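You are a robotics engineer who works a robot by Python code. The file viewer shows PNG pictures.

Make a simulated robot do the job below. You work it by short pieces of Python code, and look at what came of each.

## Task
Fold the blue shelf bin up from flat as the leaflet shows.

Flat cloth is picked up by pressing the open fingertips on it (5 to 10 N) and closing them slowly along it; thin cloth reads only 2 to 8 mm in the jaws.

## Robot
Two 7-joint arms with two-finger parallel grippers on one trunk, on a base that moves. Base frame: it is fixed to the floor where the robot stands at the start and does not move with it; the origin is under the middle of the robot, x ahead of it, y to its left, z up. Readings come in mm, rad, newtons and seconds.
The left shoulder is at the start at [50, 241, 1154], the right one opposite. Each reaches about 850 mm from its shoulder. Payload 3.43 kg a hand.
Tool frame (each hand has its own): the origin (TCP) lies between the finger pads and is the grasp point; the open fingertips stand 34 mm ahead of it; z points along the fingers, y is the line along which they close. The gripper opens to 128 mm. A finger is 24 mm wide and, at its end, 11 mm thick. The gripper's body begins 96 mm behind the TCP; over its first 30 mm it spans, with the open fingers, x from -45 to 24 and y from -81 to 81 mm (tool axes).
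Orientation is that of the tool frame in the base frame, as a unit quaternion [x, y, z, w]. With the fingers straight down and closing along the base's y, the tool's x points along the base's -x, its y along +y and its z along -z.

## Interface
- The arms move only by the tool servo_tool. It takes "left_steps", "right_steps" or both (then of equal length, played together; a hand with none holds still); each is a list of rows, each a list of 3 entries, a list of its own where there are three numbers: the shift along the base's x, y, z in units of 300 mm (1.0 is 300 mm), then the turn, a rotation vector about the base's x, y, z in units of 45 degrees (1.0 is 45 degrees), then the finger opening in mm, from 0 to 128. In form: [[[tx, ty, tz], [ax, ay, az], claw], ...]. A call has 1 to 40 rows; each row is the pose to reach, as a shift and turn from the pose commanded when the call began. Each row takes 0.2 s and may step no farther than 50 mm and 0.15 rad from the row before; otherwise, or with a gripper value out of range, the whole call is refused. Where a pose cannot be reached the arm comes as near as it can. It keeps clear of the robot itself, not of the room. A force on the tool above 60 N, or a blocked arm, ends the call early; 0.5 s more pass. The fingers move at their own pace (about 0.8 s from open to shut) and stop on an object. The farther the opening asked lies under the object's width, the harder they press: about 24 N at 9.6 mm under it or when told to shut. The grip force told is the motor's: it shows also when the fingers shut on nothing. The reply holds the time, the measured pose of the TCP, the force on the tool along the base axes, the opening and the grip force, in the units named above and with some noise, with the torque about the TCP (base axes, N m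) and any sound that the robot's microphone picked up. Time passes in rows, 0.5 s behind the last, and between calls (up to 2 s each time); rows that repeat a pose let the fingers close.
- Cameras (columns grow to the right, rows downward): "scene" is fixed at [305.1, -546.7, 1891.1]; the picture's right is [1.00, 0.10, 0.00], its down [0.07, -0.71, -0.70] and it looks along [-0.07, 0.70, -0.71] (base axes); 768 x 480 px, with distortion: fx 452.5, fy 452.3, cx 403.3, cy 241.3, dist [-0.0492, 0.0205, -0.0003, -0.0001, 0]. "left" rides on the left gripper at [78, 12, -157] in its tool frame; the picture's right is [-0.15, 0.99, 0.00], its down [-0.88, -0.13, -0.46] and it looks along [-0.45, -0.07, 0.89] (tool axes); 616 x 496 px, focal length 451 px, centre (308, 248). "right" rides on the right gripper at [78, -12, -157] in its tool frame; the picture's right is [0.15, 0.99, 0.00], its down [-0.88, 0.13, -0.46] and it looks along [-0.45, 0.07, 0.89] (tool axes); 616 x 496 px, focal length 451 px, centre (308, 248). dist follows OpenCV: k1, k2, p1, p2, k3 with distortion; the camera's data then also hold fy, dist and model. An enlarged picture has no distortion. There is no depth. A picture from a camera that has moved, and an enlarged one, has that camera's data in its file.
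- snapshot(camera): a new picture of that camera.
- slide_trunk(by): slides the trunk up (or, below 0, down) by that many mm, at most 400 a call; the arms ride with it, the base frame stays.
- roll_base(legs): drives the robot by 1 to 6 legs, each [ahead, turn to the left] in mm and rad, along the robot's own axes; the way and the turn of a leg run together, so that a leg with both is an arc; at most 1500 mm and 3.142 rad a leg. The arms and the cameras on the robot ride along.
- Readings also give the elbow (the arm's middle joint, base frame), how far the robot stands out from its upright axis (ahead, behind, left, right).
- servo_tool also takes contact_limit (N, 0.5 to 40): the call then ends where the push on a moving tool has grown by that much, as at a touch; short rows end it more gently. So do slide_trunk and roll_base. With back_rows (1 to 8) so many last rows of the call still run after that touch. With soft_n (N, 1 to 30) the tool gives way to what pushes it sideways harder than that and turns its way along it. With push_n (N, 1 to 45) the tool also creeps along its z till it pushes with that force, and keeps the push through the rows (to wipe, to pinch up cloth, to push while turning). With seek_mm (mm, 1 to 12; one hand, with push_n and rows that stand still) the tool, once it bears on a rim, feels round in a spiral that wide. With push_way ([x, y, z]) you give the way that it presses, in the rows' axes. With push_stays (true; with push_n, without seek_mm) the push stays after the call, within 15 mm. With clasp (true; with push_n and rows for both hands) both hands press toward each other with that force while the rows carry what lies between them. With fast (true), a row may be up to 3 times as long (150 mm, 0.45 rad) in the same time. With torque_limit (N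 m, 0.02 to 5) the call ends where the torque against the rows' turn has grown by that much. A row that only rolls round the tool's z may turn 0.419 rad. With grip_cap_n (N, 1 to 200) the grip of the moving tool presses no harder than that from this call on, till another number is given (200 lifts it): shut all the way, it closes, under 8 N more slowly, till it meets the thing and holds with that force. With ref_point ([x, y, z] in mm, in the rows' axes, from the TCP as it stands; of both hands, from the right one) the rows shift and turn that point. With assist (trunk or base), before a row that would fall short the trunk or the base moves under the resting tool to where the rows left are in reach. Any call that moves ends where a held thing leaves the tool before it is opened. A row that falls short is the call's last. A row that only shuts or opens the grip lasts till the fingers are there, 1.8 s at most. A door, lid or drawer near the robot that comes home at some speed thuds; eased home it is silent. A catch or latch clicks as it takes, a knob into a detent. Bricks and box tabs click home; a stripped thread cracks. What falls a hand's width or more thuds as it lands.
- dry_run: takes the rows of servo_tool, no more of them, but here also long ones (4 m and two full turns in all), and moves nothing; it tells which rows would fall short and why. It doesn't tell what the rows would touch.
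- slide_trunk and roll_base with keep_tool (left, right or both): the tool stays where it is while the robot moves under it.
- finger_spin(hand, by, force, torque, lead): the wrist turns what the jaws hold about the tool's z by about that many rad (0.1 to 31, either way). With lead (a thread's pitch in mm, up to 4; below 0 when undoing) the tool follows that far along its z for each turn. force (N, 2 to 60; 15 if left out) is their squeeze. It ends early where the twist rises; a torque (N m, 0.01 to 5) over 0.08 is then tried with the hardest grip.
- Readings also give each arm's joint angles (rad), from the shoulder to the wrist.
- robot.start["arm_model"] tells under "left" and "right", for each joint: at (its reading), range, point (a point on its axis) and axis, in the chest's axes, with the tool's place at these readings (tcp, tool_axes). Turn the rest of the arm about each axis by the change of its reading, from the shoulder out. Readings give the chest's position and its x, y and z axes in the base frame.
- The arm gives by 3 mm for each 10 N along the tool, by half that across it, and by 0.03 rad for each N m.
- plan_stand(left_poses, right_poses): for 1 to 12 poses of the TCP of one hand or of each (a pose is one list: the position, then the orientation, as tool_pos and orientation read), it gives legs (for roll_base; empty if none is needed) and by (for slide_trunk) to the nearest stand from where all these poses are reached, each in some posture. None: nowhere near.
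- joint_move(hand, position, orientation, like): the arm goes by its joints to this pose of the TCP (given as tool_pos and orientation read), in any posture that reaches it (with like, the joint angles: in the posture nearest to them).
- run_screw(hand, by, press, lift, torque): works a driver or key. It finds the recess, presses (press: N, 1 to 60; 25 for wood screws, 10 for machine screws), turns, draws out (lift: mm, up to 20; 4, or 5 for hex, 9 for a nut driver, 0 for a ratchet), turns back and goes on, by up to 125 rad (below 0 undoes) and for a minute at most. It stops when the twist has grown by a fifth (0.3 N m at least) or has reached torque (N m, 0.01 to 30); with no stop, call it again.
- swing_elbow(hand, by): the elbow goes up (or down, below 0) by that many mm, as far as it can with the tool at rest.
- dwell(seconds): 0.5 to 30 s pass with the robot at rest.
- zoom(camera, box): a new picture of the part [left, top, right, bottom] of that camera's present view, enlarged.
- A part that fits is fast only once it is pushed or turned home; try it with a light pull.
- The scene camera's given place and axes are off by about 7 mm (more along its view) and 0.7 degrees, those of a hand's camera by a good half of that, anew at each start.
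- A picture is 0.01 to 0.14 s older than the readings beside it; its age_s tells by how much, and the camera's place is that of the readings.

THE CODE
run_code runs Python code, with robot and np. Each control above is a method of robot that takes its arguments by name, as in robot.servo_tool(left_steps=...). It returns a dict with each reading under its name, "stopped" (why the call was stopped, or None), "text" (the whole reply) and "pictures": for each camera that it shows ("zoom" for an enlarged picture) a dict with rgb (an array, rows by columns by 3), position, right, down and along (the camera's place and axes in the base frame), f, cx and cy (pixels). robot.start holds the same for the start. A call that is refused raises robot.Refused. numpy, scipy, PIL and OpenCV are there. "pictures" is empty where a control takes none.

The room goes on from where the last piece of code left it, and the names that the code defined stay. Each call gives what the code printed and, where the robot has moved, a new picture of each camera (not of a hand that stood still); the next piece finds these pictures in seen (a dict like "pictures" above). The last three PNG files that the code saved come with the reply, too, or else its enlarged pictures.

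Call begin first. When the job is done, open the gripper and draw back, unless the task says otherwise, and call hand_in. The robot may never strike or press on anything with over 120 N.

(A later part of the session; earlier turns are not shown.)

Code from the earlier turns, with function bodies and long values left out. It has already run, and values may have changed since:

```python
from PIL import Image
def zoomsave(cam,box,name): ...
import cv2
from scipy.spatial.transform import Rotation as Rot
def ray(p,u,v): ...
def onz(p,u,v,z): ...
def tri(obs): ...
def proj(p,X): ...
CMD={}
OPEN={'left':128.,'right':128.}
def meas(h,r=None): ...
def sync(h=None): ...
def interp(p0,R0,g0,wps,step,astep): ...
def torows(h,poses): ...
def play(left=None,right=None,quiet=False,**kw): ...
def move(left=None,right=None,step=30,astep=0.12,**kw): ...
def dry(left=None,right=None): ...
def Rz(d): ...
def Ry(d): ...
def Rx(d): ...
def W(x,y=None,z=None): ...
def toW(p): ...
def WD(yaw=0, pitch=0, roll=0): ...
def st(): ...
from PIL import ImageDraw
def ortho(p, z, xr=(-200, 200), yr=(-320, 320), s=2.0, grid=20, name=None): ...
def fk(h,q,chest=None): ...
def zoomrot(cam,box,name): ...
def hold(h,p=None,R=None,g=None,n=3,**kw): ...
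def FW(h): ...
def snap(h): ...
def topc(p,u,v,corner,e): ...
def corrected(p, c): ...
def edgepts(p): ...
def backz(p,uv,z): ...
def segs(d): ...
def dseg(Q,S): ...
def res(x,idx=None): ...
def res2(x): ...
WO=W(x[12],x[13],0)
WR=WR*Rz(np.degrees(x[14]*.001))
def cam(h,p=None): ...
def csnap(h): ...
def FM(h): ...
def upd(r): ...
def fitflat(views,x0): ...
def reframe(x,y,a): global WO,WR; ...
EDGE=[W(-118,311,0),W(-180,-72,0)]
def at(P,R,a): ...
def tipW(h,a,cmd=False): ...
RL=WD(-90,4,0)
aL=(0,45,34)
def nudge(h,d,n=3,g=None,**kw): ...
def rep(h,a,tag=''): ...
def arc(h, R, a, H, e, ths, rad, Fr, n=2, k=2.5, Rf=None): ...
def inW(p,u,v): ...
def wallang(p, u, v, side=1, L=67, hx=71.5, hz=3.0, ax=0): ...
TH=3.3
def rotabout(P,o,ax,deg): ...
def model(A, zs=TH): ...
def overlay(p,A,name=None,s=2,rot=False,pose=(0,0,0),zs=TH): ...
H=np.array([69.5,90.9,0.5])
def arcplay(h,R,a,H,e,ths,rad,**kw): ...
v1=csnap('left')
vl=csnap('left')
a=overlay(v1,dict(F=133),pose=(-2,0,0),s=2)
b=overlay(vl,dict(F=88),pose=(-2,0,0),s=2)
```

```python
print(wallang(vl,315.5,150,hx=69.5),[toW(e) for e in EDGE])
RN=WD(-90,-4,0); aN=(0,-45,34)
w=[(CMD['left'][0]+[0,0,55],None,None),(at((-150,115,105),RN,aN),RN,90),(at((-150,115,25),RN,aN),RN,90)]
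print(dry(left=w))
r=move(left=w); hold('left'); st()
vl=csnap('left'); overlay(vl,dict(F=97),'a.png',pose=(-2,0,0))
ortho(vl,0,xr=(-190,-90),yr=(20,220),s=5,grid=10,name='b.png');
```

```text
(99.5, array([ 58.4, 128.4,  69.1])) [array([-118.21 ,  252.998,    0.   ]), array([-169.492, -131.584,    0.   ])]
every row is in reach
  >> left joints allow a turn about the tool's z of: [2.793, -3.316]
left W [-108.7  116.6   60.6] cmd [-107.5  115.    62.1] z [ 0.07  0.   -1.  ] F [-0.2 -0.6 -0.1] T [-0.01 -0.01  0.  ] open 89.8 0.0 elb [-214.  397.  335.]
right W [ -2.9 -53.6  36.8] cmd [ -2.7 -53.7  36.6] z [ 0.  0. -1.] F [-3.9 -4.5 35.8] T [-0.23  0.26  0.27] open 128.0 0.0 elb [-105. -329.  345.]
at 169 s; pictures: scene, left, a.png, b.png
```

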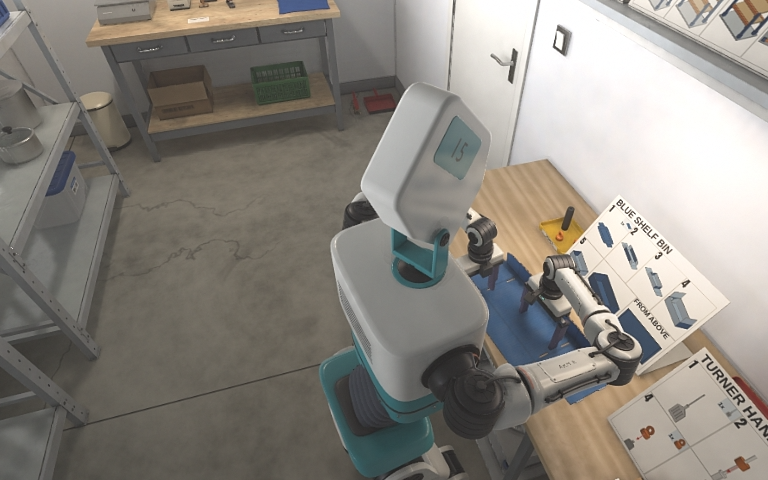

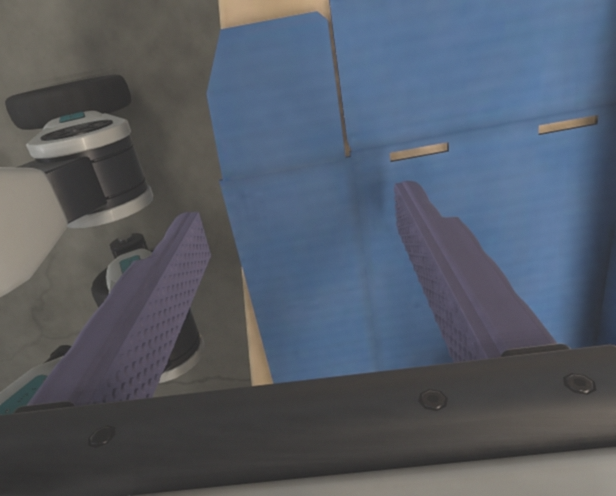

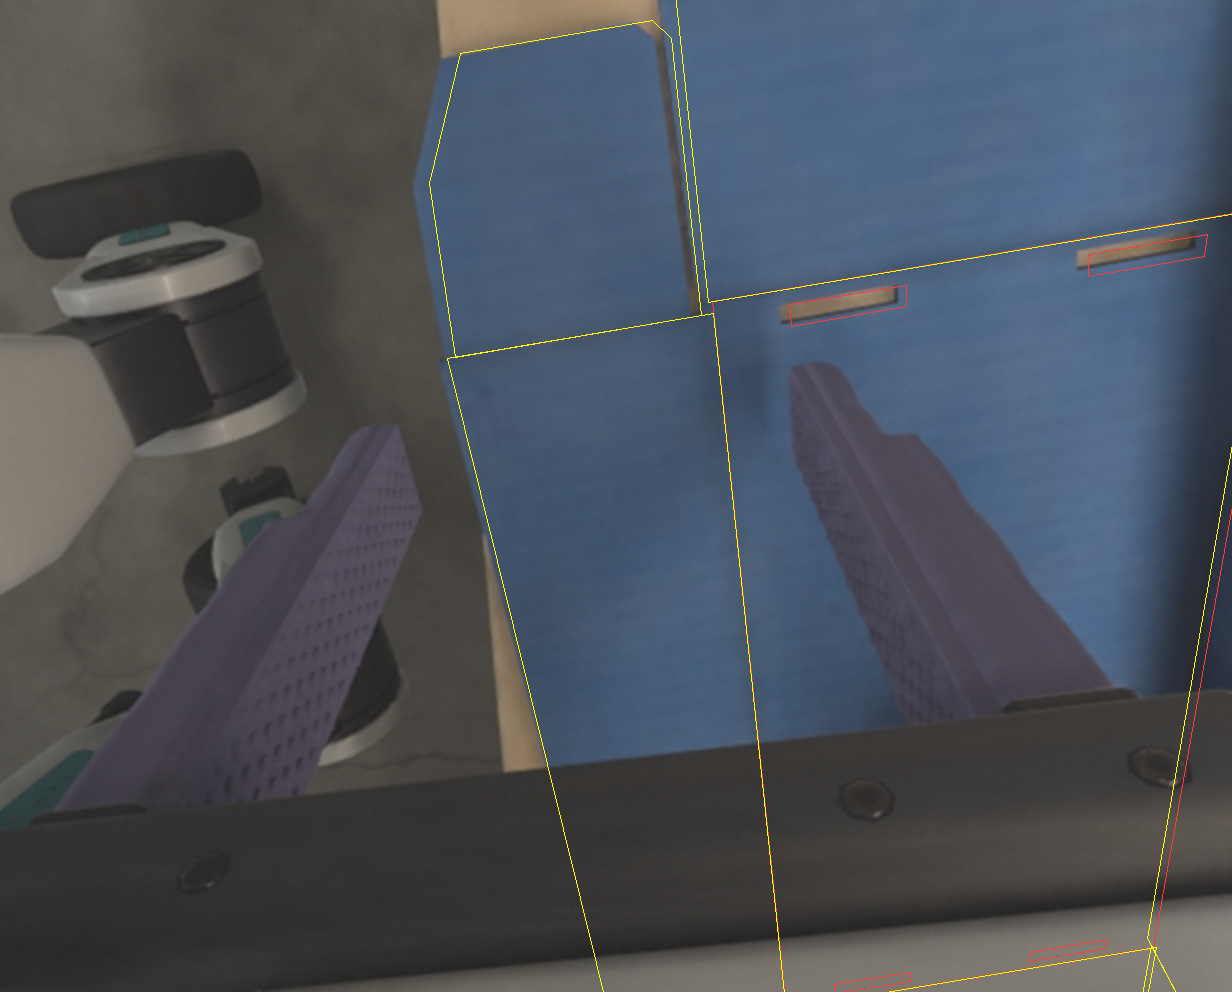

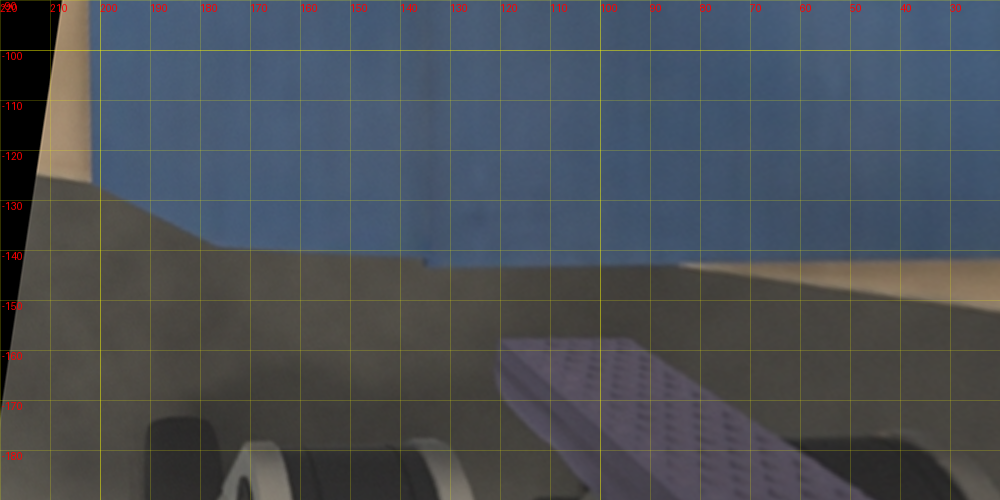

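```python
RN=WD(-90,-7,0); aN=(0,-45,31)
r=move(left=[(at((-149,113,12),RN,aN),RN,90)],quiet=True)
r=move(left=[(at((-147,113,0.5),RN,aN),RN,90)],step=2,contact_limit=3,quiet=True); print(r['stopped']); hold('left'); rep('left',aN)
for i in range(14):
    nudge('left',(1.2,0,0)); rep('left',aN,i)
    if FM('left')[0]<-9.5: break
c0=tipW('left',aN,True); H=np.array([-75.5,c0[1],0.5]); rad=H[0]-c0[0]; print(rad)
rad=arc('left',RN,aN,H,(-1,0,0),[2,4,7,10,14,18,23,28,33,38,44,50],rad,9.5)
st()
```

```text
None
 tip [-148.5  115.4    0.5] cmd [-147.   113.     0.5] F [-0.2  0.1 -0.3] T [-0.01  0.01  0.05]
0 tip [-146.5  115.     0.5] cmd [-145.8  113.     0.5] F [-0.   0.2 -0.5] T [ 0.03 -0.02  0.01]
1 tip [-144.9  113.2   -0.3] cmd [-144.6  113.     0.5] F [-0.2 -0.5 -0.4] T [ 0.    0.02 -0.01]
2 tip [-143.9  113.6    0.6] cmd [-143.4  113.     0.5] F [-0.1  0.1 -0.1] T [-0.03  0.02 -0.05]
3 tip [-143.6  115.2   -0.4] cmd [-142.2  113.     0.5] F [ 0.4 -0.3 -0.4] T [0.01 0.01 0.04]
4 tip [-143.3  115.2   -0.3] cmd [-141.   113.     0.5] F [-1.5  0.1 -0.5] T [0.01 0.01 0.01]
5 tip [-142.   113.2    0.9] cmd [-139.8  113.     0.5] F [-3.8 -0.4 -0.9] T [-0.02  0.1   0.06]
6 tip [-141.6  113.5    0.9] cmd [-138.6  113.     0.5] F [-3.8 -0.8 -0.6] T [-0.03  0.1   0.09]
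7 tip [-141.5  115.     0.5] cmd [-137.4  113.     0.5] F [-4.9  0.3 -0.2] T [-0.02  0.17  0.02]
8 tip [-140.5  114.9    0.7] cmd [-136.2  113.     0.5] F [-5.4  0.3 -0.5] T [ 0.04  0.15 -0.02]
9 tip [-140.1  114.8    0.5] cmd [-135.   113.     0.5] F [-7.   1.1  0.5] T [ 0.02  0.28 -0.03]
10 tip [-140.6  114.8    0.9] cmd [-133.8  113.     0.5] F [-8.7  0.2  0.7] T [-0.    0.39 -0.02]
11 tip [-140.6  114.7    1. ] cmd [-132.6  113.     0.5] F [-10.4   1.1   2. ] T [ 0.    0.4  -0.11]
57.099999999999596
th 2 cmdrad 57.1 meas th 0.4 rad 64.9 Fr 10.5 Ft -2.6 
th 4 cmdrad 57.3 meas th 1.1 rad 65.1 Fr 10.8 Ft -5.6 
th 7 cmdrad 57.7 meas th 4.9 rad 62.8 Fr 6.6 Ft -2.5 
th 10 cmdrad 57.0 meas th 7.7 rad 62.3 Fr 6.7 Ft -3.8 
th 14 cmdrad 56.3 meas th 10.8 rad 61.1 Fr 5.9 Ft -3.9 
th 18 cmdrad 55.4 meas th 15.5 rad 60.4 Fr 7.1 Ft -4.7 
th 23 cmdrad 54.9 meas th 18.6 rad 60.7 Fr 6.7 Ft -4.7 
th 28 cmdrad 54.2 meas th 22.6 rad 58.8 Fr 6.8 Ft -5.9 
th 33 cmdrad 53.5 meas th 28.8 rad 57.9 Fr 5.8 Ft -6.7 
th 38 cmdrad 52.7 meas th 33.0 rad 56.6 Fr 7.4 Ft -8.0 
th 44 cmdrad 52.2 meas th 38.3 rad 58.3 Fr 8.3 Ft -7.6 
th 50 cmdrad 51.9 meas th 42.7 rad 57.7 Fr 8.8 Ft -8.1 
left W [-76.  117.   74.7] cmd [-68.  113.   76.5] z [ 0.09  0.   -1.  ] F [-11.9   5.6   1.5] T [ 0.18  0.52 -0.33] open 92.3 5.9 elb [-204.  393.  341.]
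right W [  1.2 -53.3  36.7] cmd [ -2.7 -53.7  36.6] z [ 0.01  0.   -1.  ] F [ 2.4 -3.8 35.5] T [-0.02  0.17 -0.33] open 127.8 0.2 elb [-108. -326.  339.]
at 187 s; pictures: scene, right, left
```

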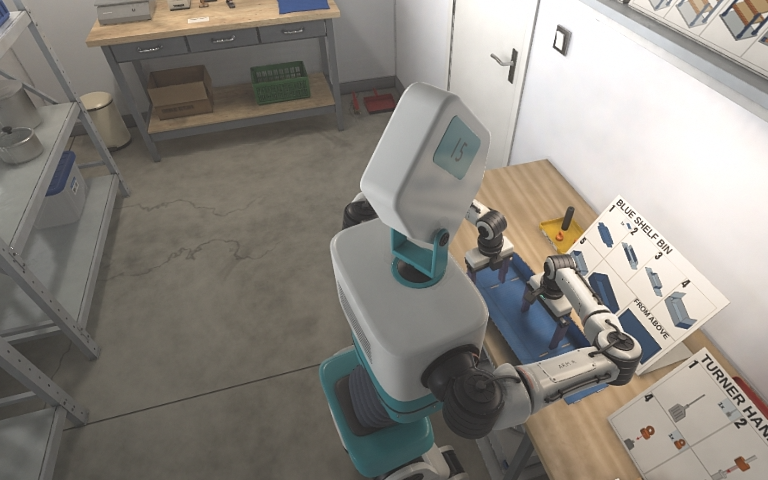

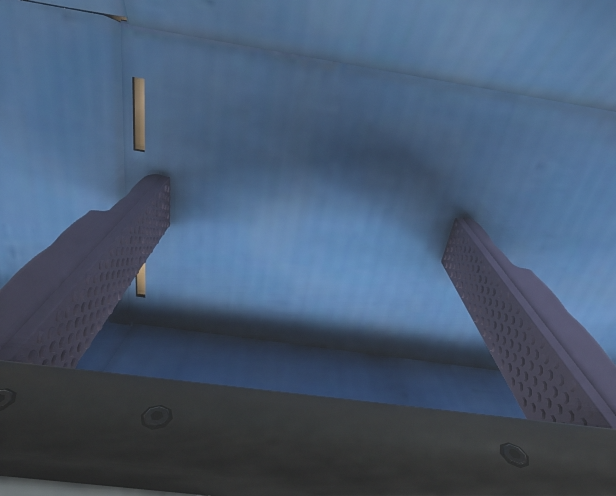

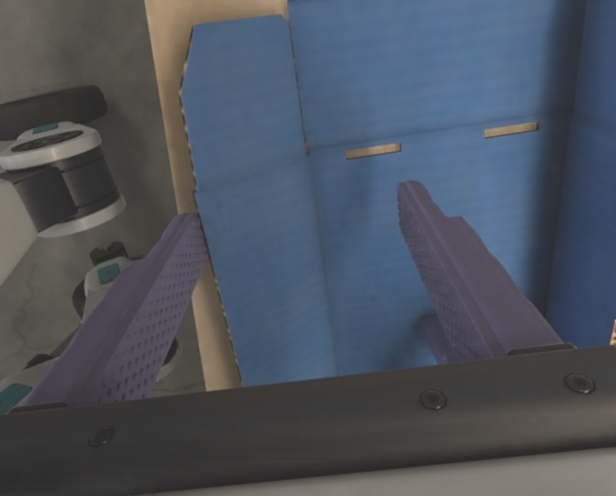

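```python
vl=csnap('left'); vr=csnap('right')
def flo(p,u,v,z=TH):
    return toW(onz(p,u,v,WO[2]+z))
print(flo(vl,373,151),flo(vl,511,130),flo(vr,139,114))
H=np.array([-66.5,116,0.5]); c=tipW('left',aN,True)-H; print(np.hypot(c[0],c[2]),np.degrees(np.arctan2(c[2],-c[0])))
```

```text
[-25.233 133.413   3.3  ] [ 50.273 130.74    3.3  ] [ -38.443 -128.537    3.3  ]
58.07084989747941 43.18153685040263
at 187 s; pictures: none, as the robot has not moved
```

```python
reframe(6,1,-2.8)
RN=WD(-90,-7,0)
c=tipW('left',aN,True); H=np.array([-71.5,c[1]+2,0.5]); c=c-H; rad=np.hypot(c[0],c[2]); th=np.degrees(np.arctan2(c[2],-c[0])); print(rad,th,H)
rad=arc('left',RN,aN,H,(-1,0,0),np.arange(th+3,76,5),rad,7)
for th,rd in ((80,rad-1),(86,rad-2),(92,rad-3),(99,rad-3),(106,rad-3)):
    arc('left',RN,aN,H,(-1,0,0),[th],rd,0)
st()
```

```text
frame [600.586 275.082 780.6  ] 27.379741449610542
62.83925032722097 39.22629143800953 [-71.5   108.256   0.5  ]
th 42 cmdrad 62.8 meas th 38.7 rad 69.0 Fr 8.8 Ft -5.7 
th 47 cmdrad 63.3 meas th 42.9 rad 69.4 Fr 9.3 Ft -5.3 
th 52 cmdrad 63.8 meas th 48.1 rad 69.0 Fr 6.5 Ft -6.0 
th 57 cmdrad 63.7 meas th 54.5 rad 68.8 Fr 7.5 Ft -4.4 
th 62 cmdrad 63.8 meas th 59.6 rad 67.5 Fr 5.7 Ft -5.1 
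th 67 cmdrad 63.5 meas th 64.1 rad 67.6 Fr 4.1 Ft -4.5 
th 72 cmdrad 62.8 meas th 69.1 rad 66.3 Fr 4.0 Ft -5.0 
th 80 cmdrad 61.1 meas th 76.5 rad 63.8 Fr 2.5 Ft -4.8 
th 86 cmdrad 60.1 meas th 82.8 rad 62.2 Fr 1.4 Ft -4.2 
th 92 cmdrad 59.1 meas th 88.7 rad 60.7 Fr 1.6 Ft -3.9 
th 99 cmdrad 59.1 meas th 94.7 rad 61.1 Fr 0.1 Ft -4.8 
th 106 cmdrad 59.1 meas th 101.7 rad 59.9 Fr 1.5 Ft -5.4 
left W [-18.  109.4  94.9] cmd [-14.3 108.3  93.6] z [ 0.11 -0.   -0.99] F [-4.8  1.   2.9] T [ 0.08  0.26 -0.05] open 90.2 1.4 elb [-207.  359.  354.]
right W [ -1.9 -54.5  36.6] cmd [ -6.  -55.1  36.6] z [ 0.01  0.   -1.  ] F [ 2.7 -2.  34.7] T [-0.29  0.15 -0.44] open 127.8 0.0 elb [ -94. -329.  341.]
at 193 s; pictures: scene, left
```

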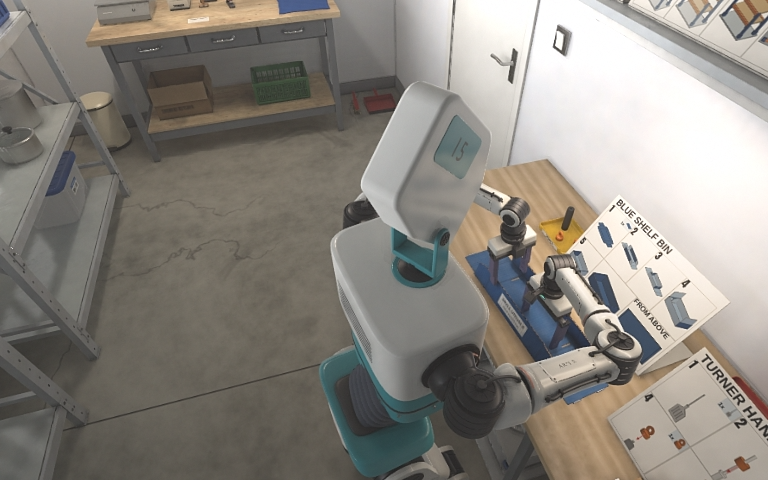

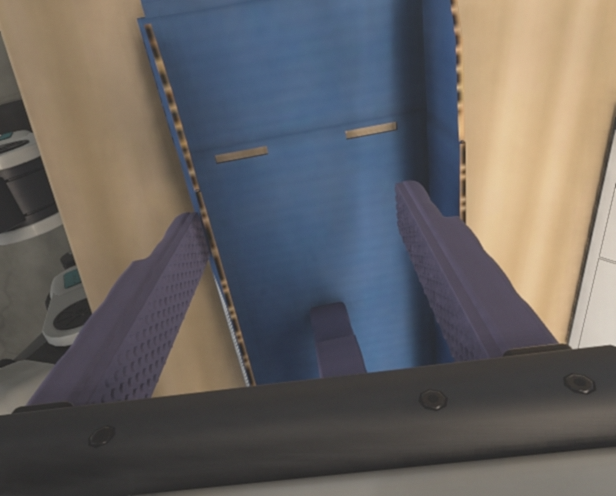

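```python
vl=csnap('left'); print('slots',flo(vl,242,154),flo(vl,371,130)); print('far',wallang(vl,459,146),'near',wallang(vl,199,193,side=-1))
def Pa(H,e,th,rd): return H+rd*(np.array(e,float)*np.cos(np.radians(th))+np.array([0,0,np.sin(np.radians(th))]))
rows=[]
for th,g in ((109,84),(112,78),(115,72),(118,66),(121,60),(124,54)):
    rows+=[(at(Pa(H,(-1,0,0),th,59),RN,(0,-g/2,31)),RN,g)]*2
play(left=rows,quiet=True); aN=(0,-27,31); rep('left',aN)
r=upd(robot.dwell(seconds=2)); v1=csnap('left')
arcplay('left',RN,aN,H,(-1,0,0),np.arange(120,65,-5),58)
r=upd(robot.dwell(seconds=2))
vl=csnap('left')
a=overlay(v1,dict(F=95,N=125),s=2);b=overlay(vl,dict(F=95,N=90),s=2)
Image.fromarray(np.hstack([np.array(a)[:800,250:1050],np.array(b)[:800,400:1200]])).save('a.png')
```

```text
slots [-37.642 129.915   3.3  ] [ 37.1   130.539   3.3  ]
far (98.9, array([ 61.1, 132.8,  69.2])) near (104.5, array([-54.7, 132.2,  67.9]))
 tip [-40.8 109.5  51.3] cmd [-38.5 108.3  49.4] F [-2.7  0.   4. ] T [0.01 0.23 0.02]
at 202 s; pictures: scene, left, a.png
```

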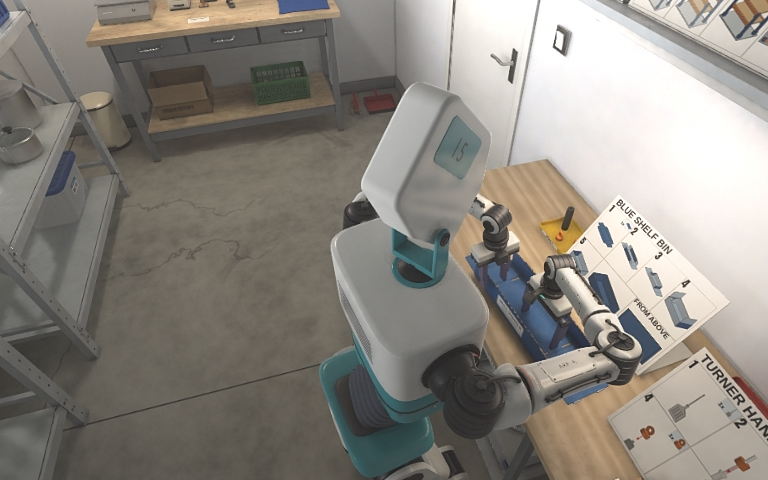

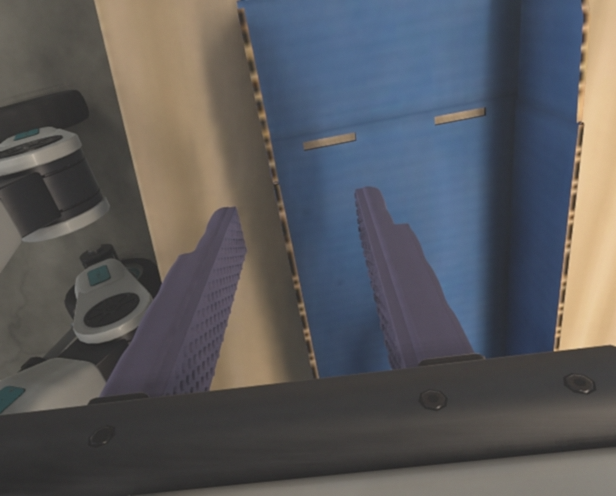

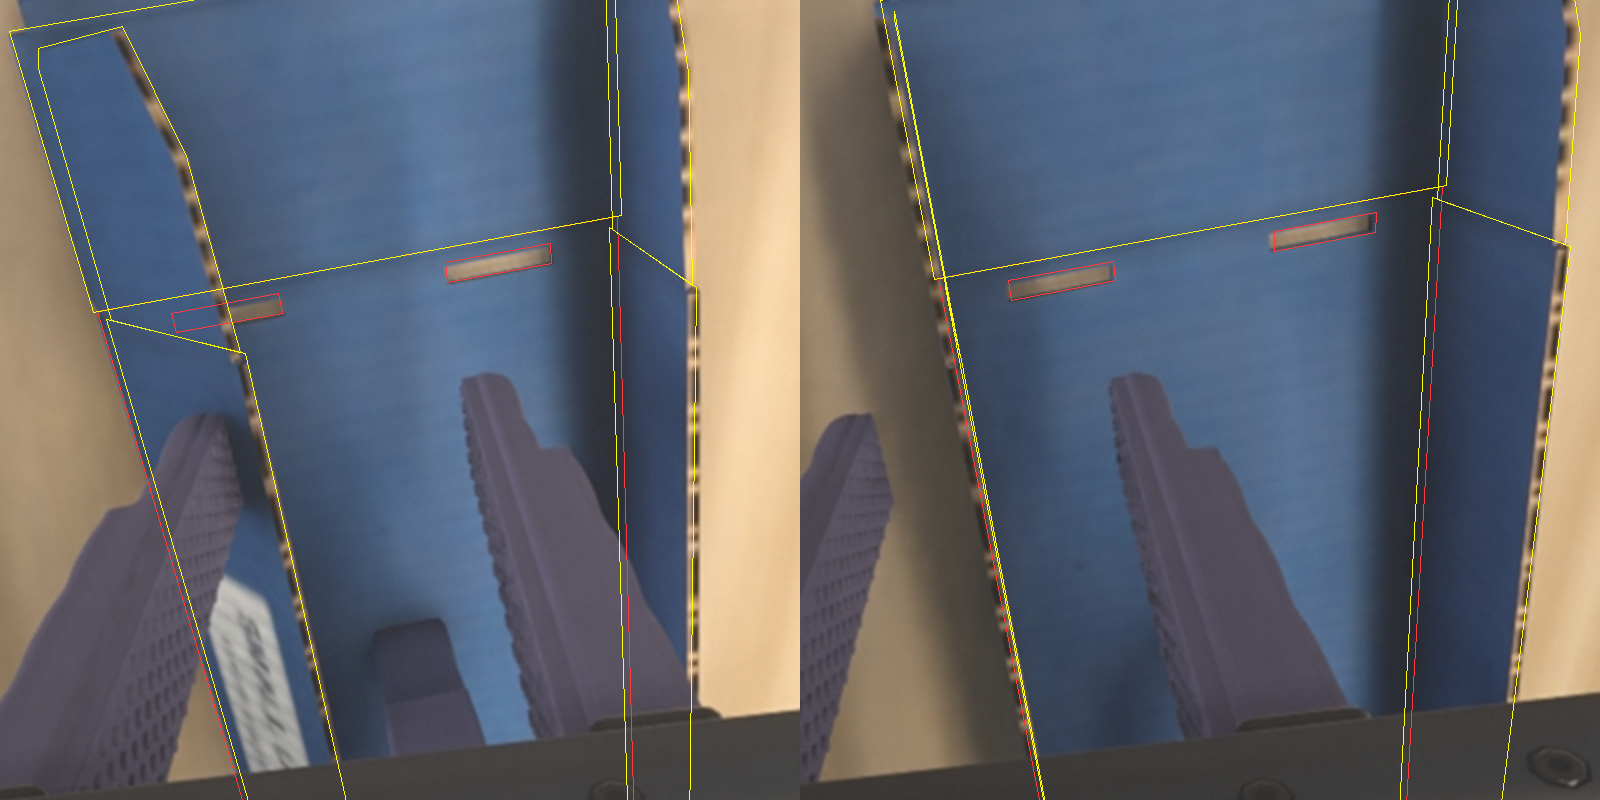

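```python
R0=WD(-90,0,0); aI=(0,-27,34); HF=np.array([71.5,108,1.5])
move(left=[(CMD['left'][0]+[0,0,35],None,None),(at((42,108,88),R0,aI),R0,54),(at((42,108,55),R0,aI),R0,54)],quiet=True)
for th in (105,95,85,78,72,66):
    arc('left',R0,aI,HF,(1,0,0),[th],55,0,n=3)
r=upd(robot.dwell(seconds=1))
arcplay('left',R0,aI,HF,(1,0,0),np.arange(70,116,5),55); hold('left')
vl=csnap('left'); overlay(vl,dict(F=90,N=90),'a.png');
```

```text
th 105 cmdrad 55.0 meas th 106.1 rad 55.1 Fr 0.1 Ft -0.2 
th 95 cmdrad 55.0 meas th 97.0 rad 55.2 Fr 0.1 Ft 0.0 
th 85 cmdrad 55.0 meas th 88.9 rad 53.7 Fr -0.3 Ft 0.1 
th 78 cmdrad 55.0 meas th 80.9 rad 53.7 Fr 0.4 Ft 1.1 
th 72 cmdrad 55.0 meas th 73.2 rad 54.0 Fr 0.6 Ft 1.6 
th 66 cmdrad 55.0 meas th 67.3 rad 53.3 Fr -1.0 Ft 2.1
at 213 s; pictures: scene, left, a.png
```

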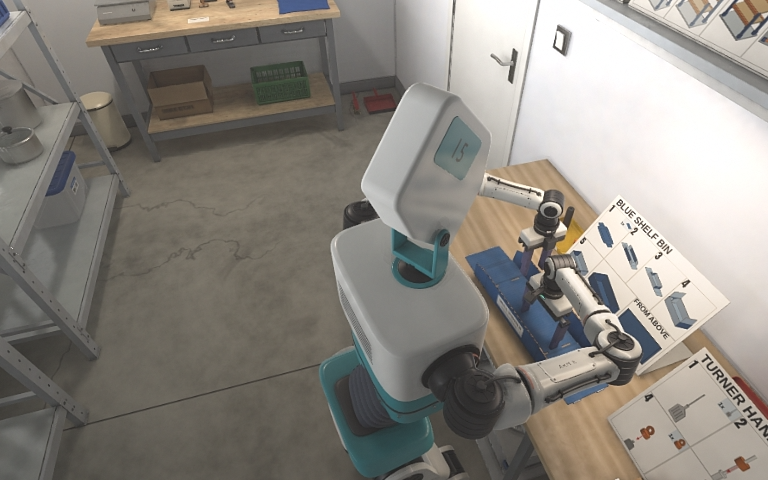

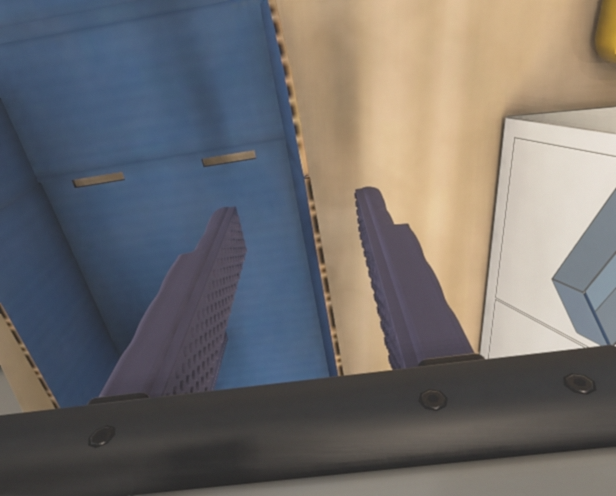

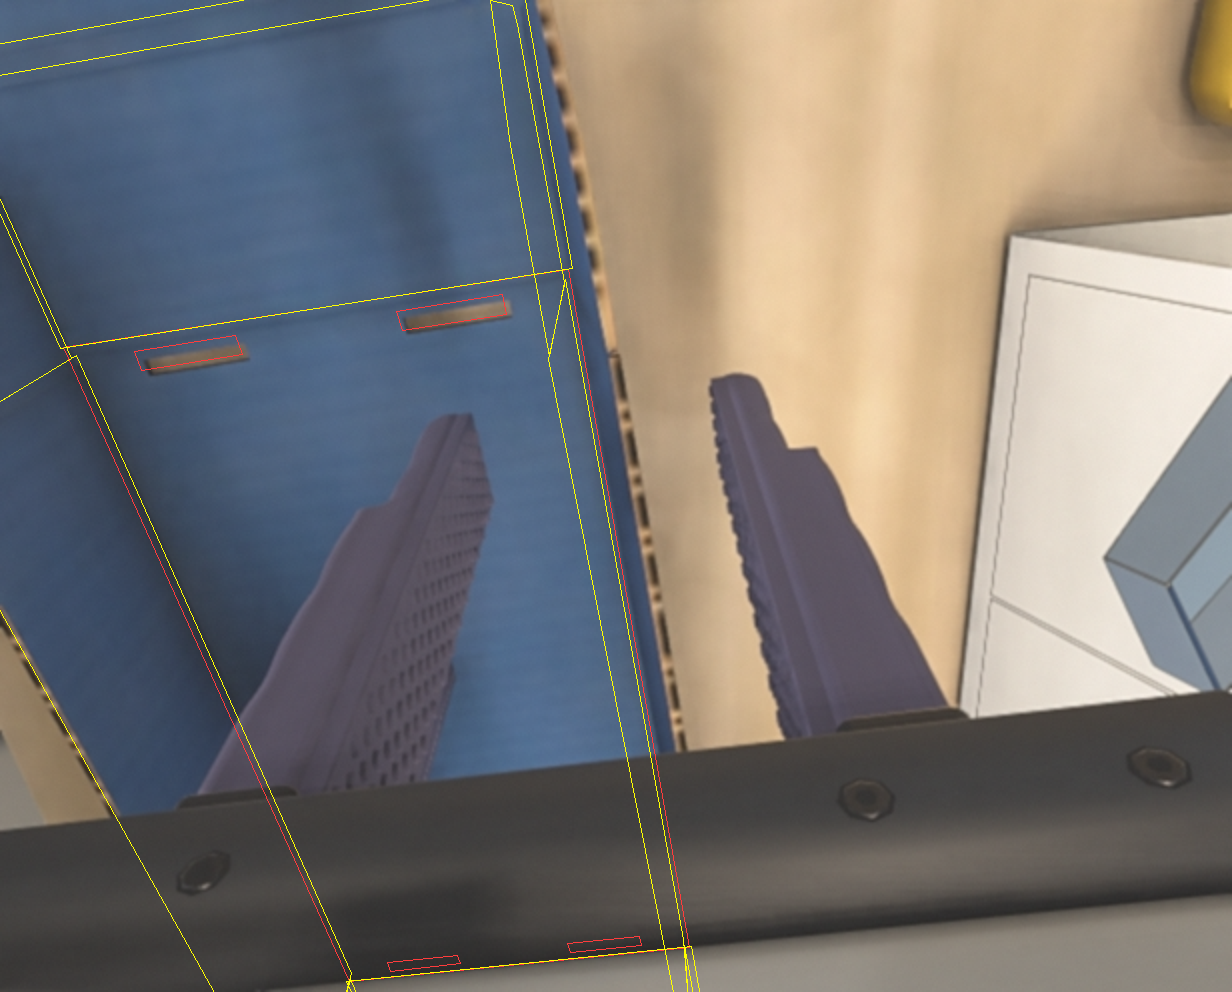

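```python
aO=(0,27,34); HF=np.array([73.5,108,1.5])
def edgeang(p,side,ys=(60,125)):
    # find the wall angle whose top edge best matches the brown cut edge
    im=p['rgb'].astype(np.float32); g=im[...,0]-im[...,2]
    out=[]
    for a in np.arange(70,115,0.5):
        t=np.radians(a); y=np.linspace(*ys,40); s=[]
        for off in (-1.2,1.2):
            X=np.stack([np.full(40,side*(71.5+67*np.cos(t)+(off-1.65)*np.sin(t))),y,np.full(40,1.65+67*np.sin(t))],1)
            uv=proj(p,WO+WR.apply(X)).astype(np.float32)-0.5
            s.append(cv2.remap(g,uv[:,:1],uv[:,1:],cv2.INTER_LINEAR).mean())
        out.append((s[1]-s[0],a))
    return max(out)[1]
ims=[]
for th in (93,):
    arcplay('left',R0,aO,HF,(1,0,0),np.arange(70,th+1,4.6),57); hold('left'); rep('left',aO)
    arcplay('left',R0,aO,HF,(1,0,0),[85,78,70],57); hold('left')
    vl=csnap('left'); print(edgeang(vl,1))
overlay(vl,dict(F=90,N=90),'a.png');
```

```text
tip [ 68.6 109.3  56.5] cmd [ 70.5 108.   58.4] F [ 0.7 -0.3  0.4] T [-0.01 -0.03 -0.02]
92.0
at 217 s; pictures: scene, left, a.png
```

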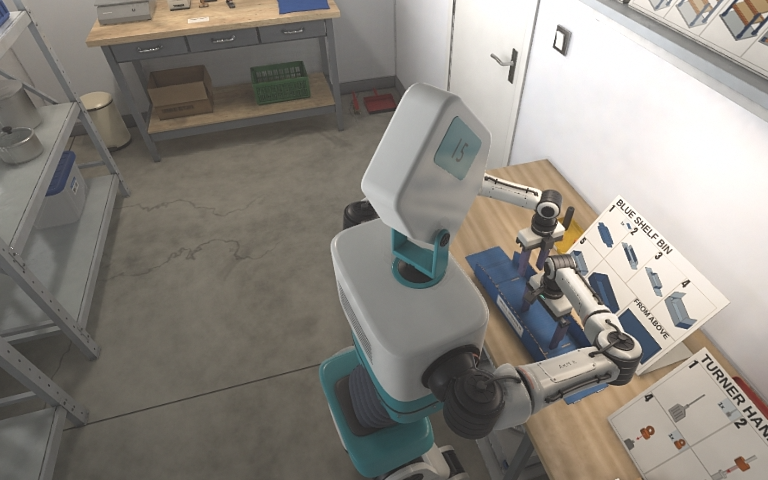

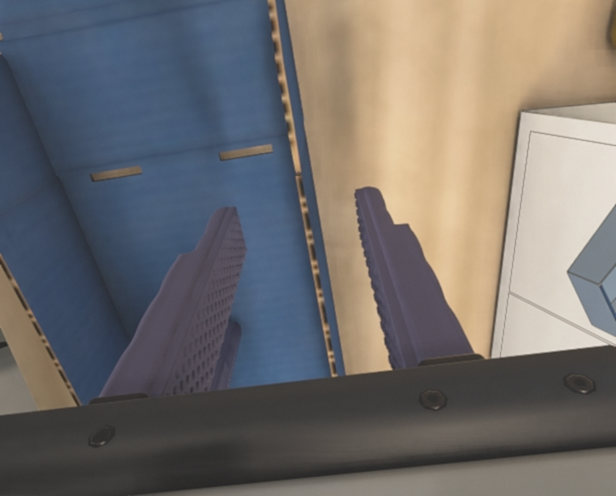

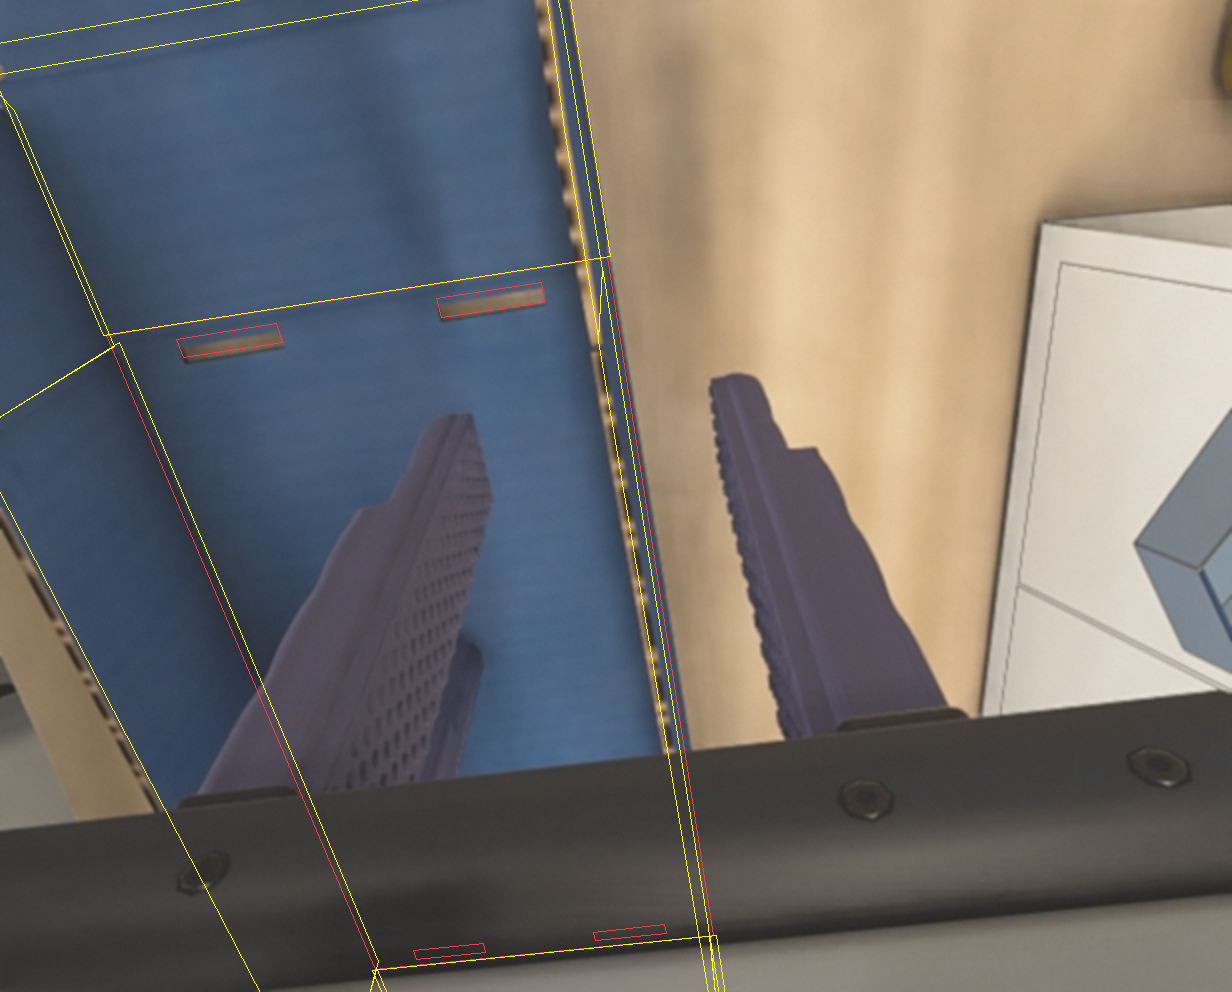

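```python
a0=(0,0,34)
def earP(sx,sy,phi,r=45,z=12,hx=11.5,hy=12,hinge=(72.5,135)):
    t=np.radians(phi); d=np.array([-np.sin(t),np.cos(t)]); n=np.array([np.cos(t),np.sin(t)])
    c=np.array(hinge)+r*d+1.7*n+np.array([hx*np.clip(n[0]*4,-1,1),hy*np.clip(n[1]*4,-1,1)])
    return np.array([sx*c[0],sy*c[1],z])
move(left=[(CMD['left'][0]+[0,0,40],None,None),(at((100,185,95),R0,a0),R0,0)],quiet=True); hold('left',n=4)
move(left=[(at((100,180,12),R0,a0),R0,0)],quiet=True); rep('left',a0)
for seg in ((0,10,20,30),(40,50,60),(70,80,90),(100,108,115,120)):
    r=play(left=[(at(earP(1,1,ph),R0,a0),R0,0) for ph in seg for _ in range(2)],quiet=True); rep('left',a0,seg[-1])
robot.dwell(seconds=1); v1=csnap('left')
r=play(left=[(at(earP(1,1,ph),R0,a0),R0,0) for ph in (110,100,90,80,70,60,50)],quiet=True)
move(left=[(at((0,200,40),R0,a0),R0,0),(at((0,170,100),R0,a0),R0,128)],quiet=True); hold('left',n=4)
vl=csnap('left')
a=overlay(v1,dict(F=90,N=90,FL=120),s=2);b=overlay(vl,dict(F=90,N=90,FL=85),s=2)
Image.fromarray(np.hstack([np.array(a)[:800,250:1050],np.array(b)[:800,200:1100]])).save('a.png')
```

```text
tip [ 99.4 181.2  11.2] cmd [100. 180.  12.] F [-0.5  0.1  0.2] T [ 0.03 -0.01  0.  ]
30 tip [ 64.7 190.9  11.4] cmd [ 63.  186.8  12. ] F [7.5 5.2 0.2] T [-0.01 -0.03  0.01]
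60 tip [ 49.6 187.6  13.6] cmd [ 45.9 171.   12. ] F [10.1 22.1  5.4] T [ 0.24  0.03 -0.13]
90 tip [ 28.3 149.7  11.6] cmd [ 27.5 148.7  12. ] F [0.5 1.4 0.4] T [-0.03  0.   -0.05]
120 tip [ 20.8 126.7  12.5] cmd [ 21.2 126.   12. ] F [-1.1  2.4  1.2] T [-0.06 -0.03  0.03]
at 233 s; pictures: scene, right, left, a.png
```

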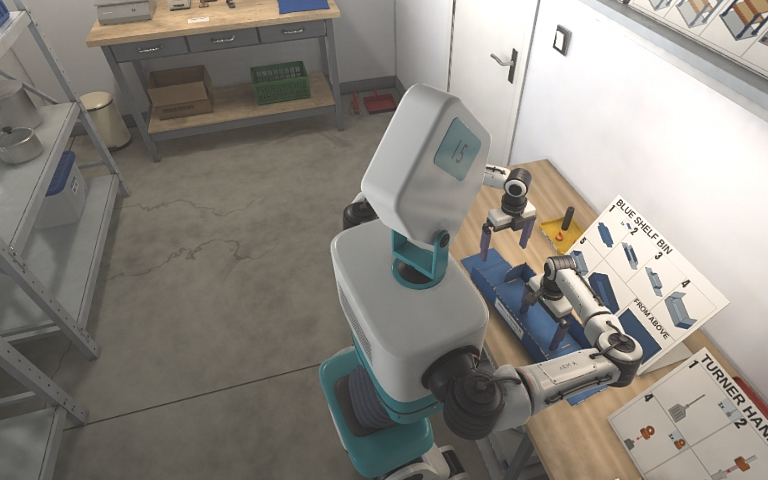

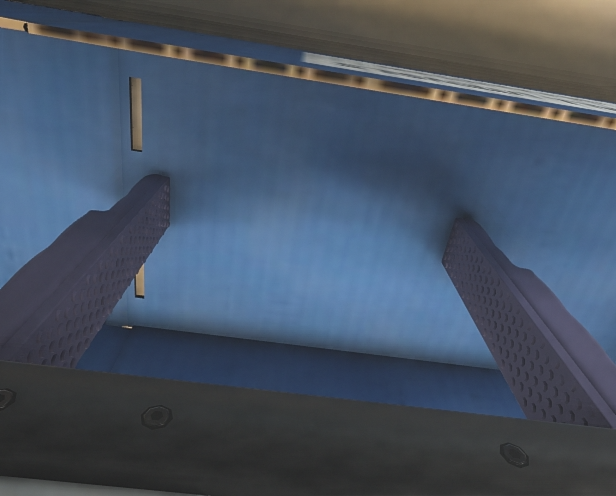

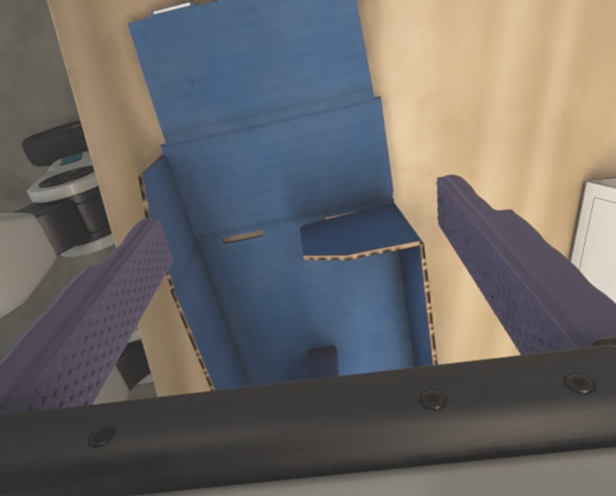

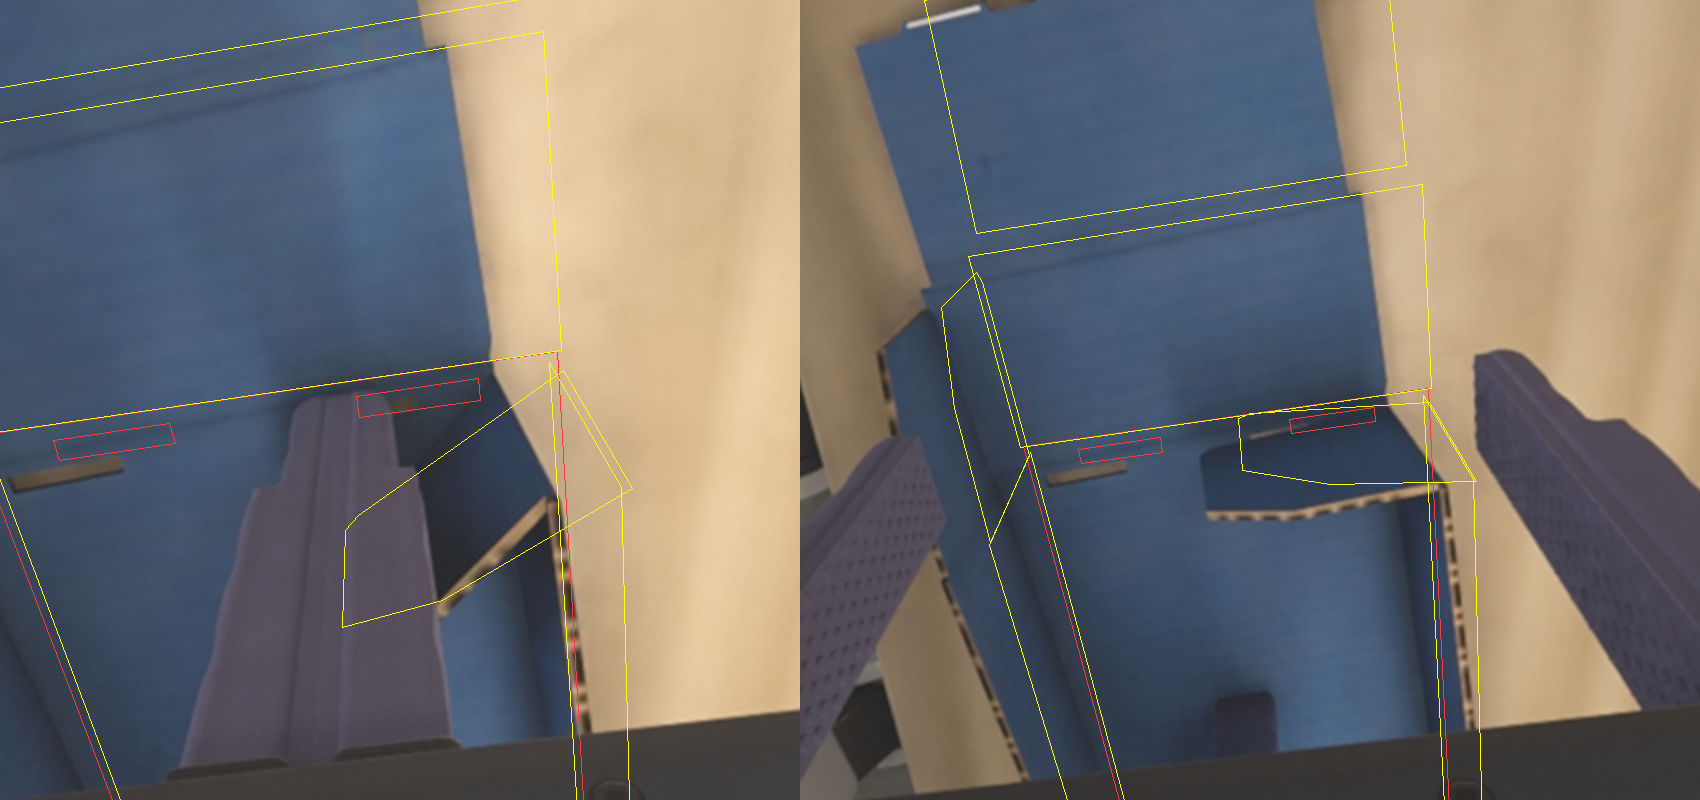

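```python
vr=csnap('right')
def fitpose(pairs):
    A=np.array([a for a,b in pairs],float)[:,:2];B=np.array([b[:2] for a,b in pairs],float)
    ca,cb=A.mean(0),B.mean(0);M=(A-ca).T@(B-cb);ang=np.arctan2(M[0,1]-M[1,0],M[0,0]+M[1,1])
    R=np.array([[np.cos(ang),-np.sin(ang)],[np.sin(ang),np.cos(ang)]]);t=cb-R@ca
    print('resid',np.round(np.linalg.norm(A@R.T+t-B,axis=1),1)); return t[0],t[1],np.degrees(ang)
ps=fitpose([((-37.7,132),flo(vl,243,237)),((-72.5,206.5),flo(vl,161,145)),((72.5,206.5),flo(vl,381,97)),((-37.7,-132),flo(vr,136,114))]); print(ps)
reframe(*ps)
overlay(vl,dict(F=90,N=90,FL=90),'a.png'); st()
```

```text
resid [0.7 0.3 0.2 0.6]
(np.float64(-6.5079829759050085), np.float64(-3.731451507677818), np.float64(3.2830291859289917))
frame [596.523 268.776 780.6  ] 30.662770635539538
left W [ 14.8 174.8 135.2] cmd [ 16.4 173.1 134. ] z [ 0.  0. -1.] F [-0.2 -0.6 -0.4] T [-0.02  0.01  0.01] open 127.7 0.0 elb [-194.  395.  369.]
right W [ -2.2 -54.1  35.7] cmd [ -2.4 -51.3  36.6] z [ 0. -0. -1.] F [-5.4 -9.1 34.8] T [-0.11  0.26  0.59] open 127.8 0.1 elb [-109. -324.  340.]
at 233 s; pictures: a.png
```

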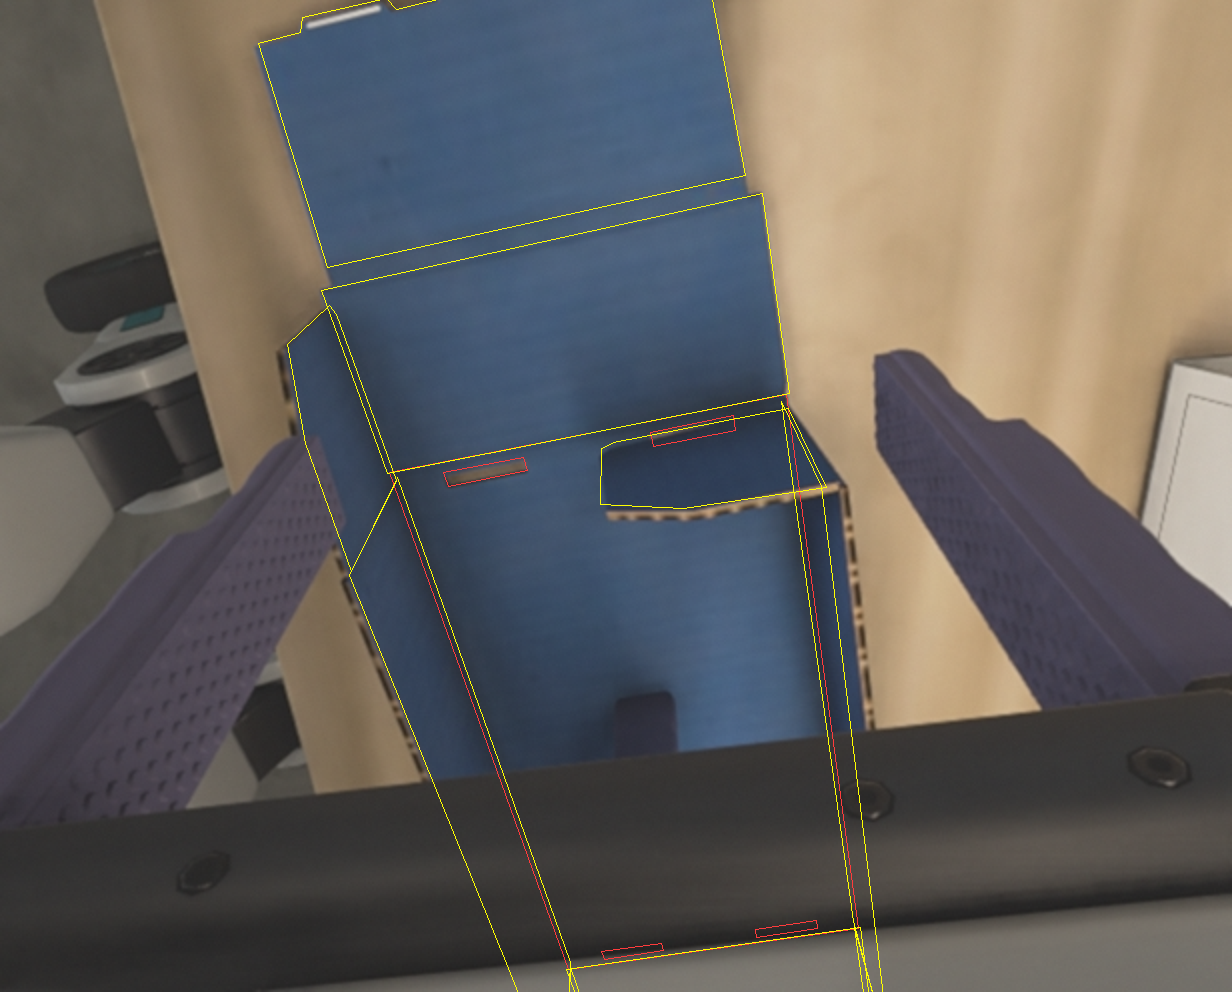

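```python
def earpose(sx,sy,ph,r=52,z=10):
    tilt=16*np.clip((85-ph)/35,0,1)
    R=WD(-90*sy,sx*tilt,0)
    rr=r if ph<60 else r-(r-46)*min(1,(ph-60)/30)
    return (at(earP(sx,sy,ph,r=rr,z=z),R,a0),R,0)
def earrun(h,sx,sy,phs,lim=6):
    for ph in phs:
        p,R,g=earpose(sx,sy,ph)
        r=move(**{h:[(p,R,g)]},step=5,contact_limit=lim,quiet=True); rep(h,a0,ph)
        if r['stopped'] or np.linalg.norm(FM(h))>lim: print('STOP',r['stopped']); return False
    return True
p,R,g=earpose(-1,1,0)
print(dry(left=[(p+WR.apply([-15,0,90]),R,0),(p+WR.apply([-15,0,0]),R,0)]))
move(left=[(p+WR.apply([-15,0,90]),R,0)],quiet=True); hold('left',n=3)
move(left=[(p+WR.apply([-12,0,0]),R,0)],quiet=True)
ok=earrun('left',-1,1,[0,8,16,25,35,45,55,65])
```

```text
every row is in reach
0 tip [-86.3 188.6   8.8] cmd [-85.7 187.   10. ] F [0.5 0.9 0.4] T [-0.02 -0.01 -0.01]
8 tip [-77.9 194.7  11.3] cmd [-78.4 193.4  10. ] F [-0.6  0.7 -0.5] T [ 0.02  0.01 -0.02]
16 tip [-71.2 199.8   9.5] cmd [-71.3 197.5  10. ] F [-0.8 -0.4 -0.5] T [-0.01  0.06 -0.03]
25 tip [-64.2 196.8   9.3] cmd [-63.6 194.8  10. ] F [-1.5 -0.2 -0.7] T [-0.01  0.05  0.  ]
35 tip [-55.7 192.1  10.3] cmd [-55.6 190.6  10. ] F [-0.6  0.4  0.3] T [ 0.01 -0.01  0.  ]
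45 tip [-50.1 186.5   7.9] cmd [-48.4 185.   10. ] F [-0.8  0.7 -1.3] T [ 0.02  0.01 -0.02]
55 tip [-44.1 179.8   9.5] cmd [-42.4 178.2  10. ] F [-0.3  1.3 -0.6] T [ 0.02  0.01 -0.04]
65 tip [-39.6 171.6  10.2] cmd [-38.5 170.1  10. ] F [-0.3  1.8 -0.3] T [0.02 0.01 0.05]
at 246 s; pictures: scene, left
```

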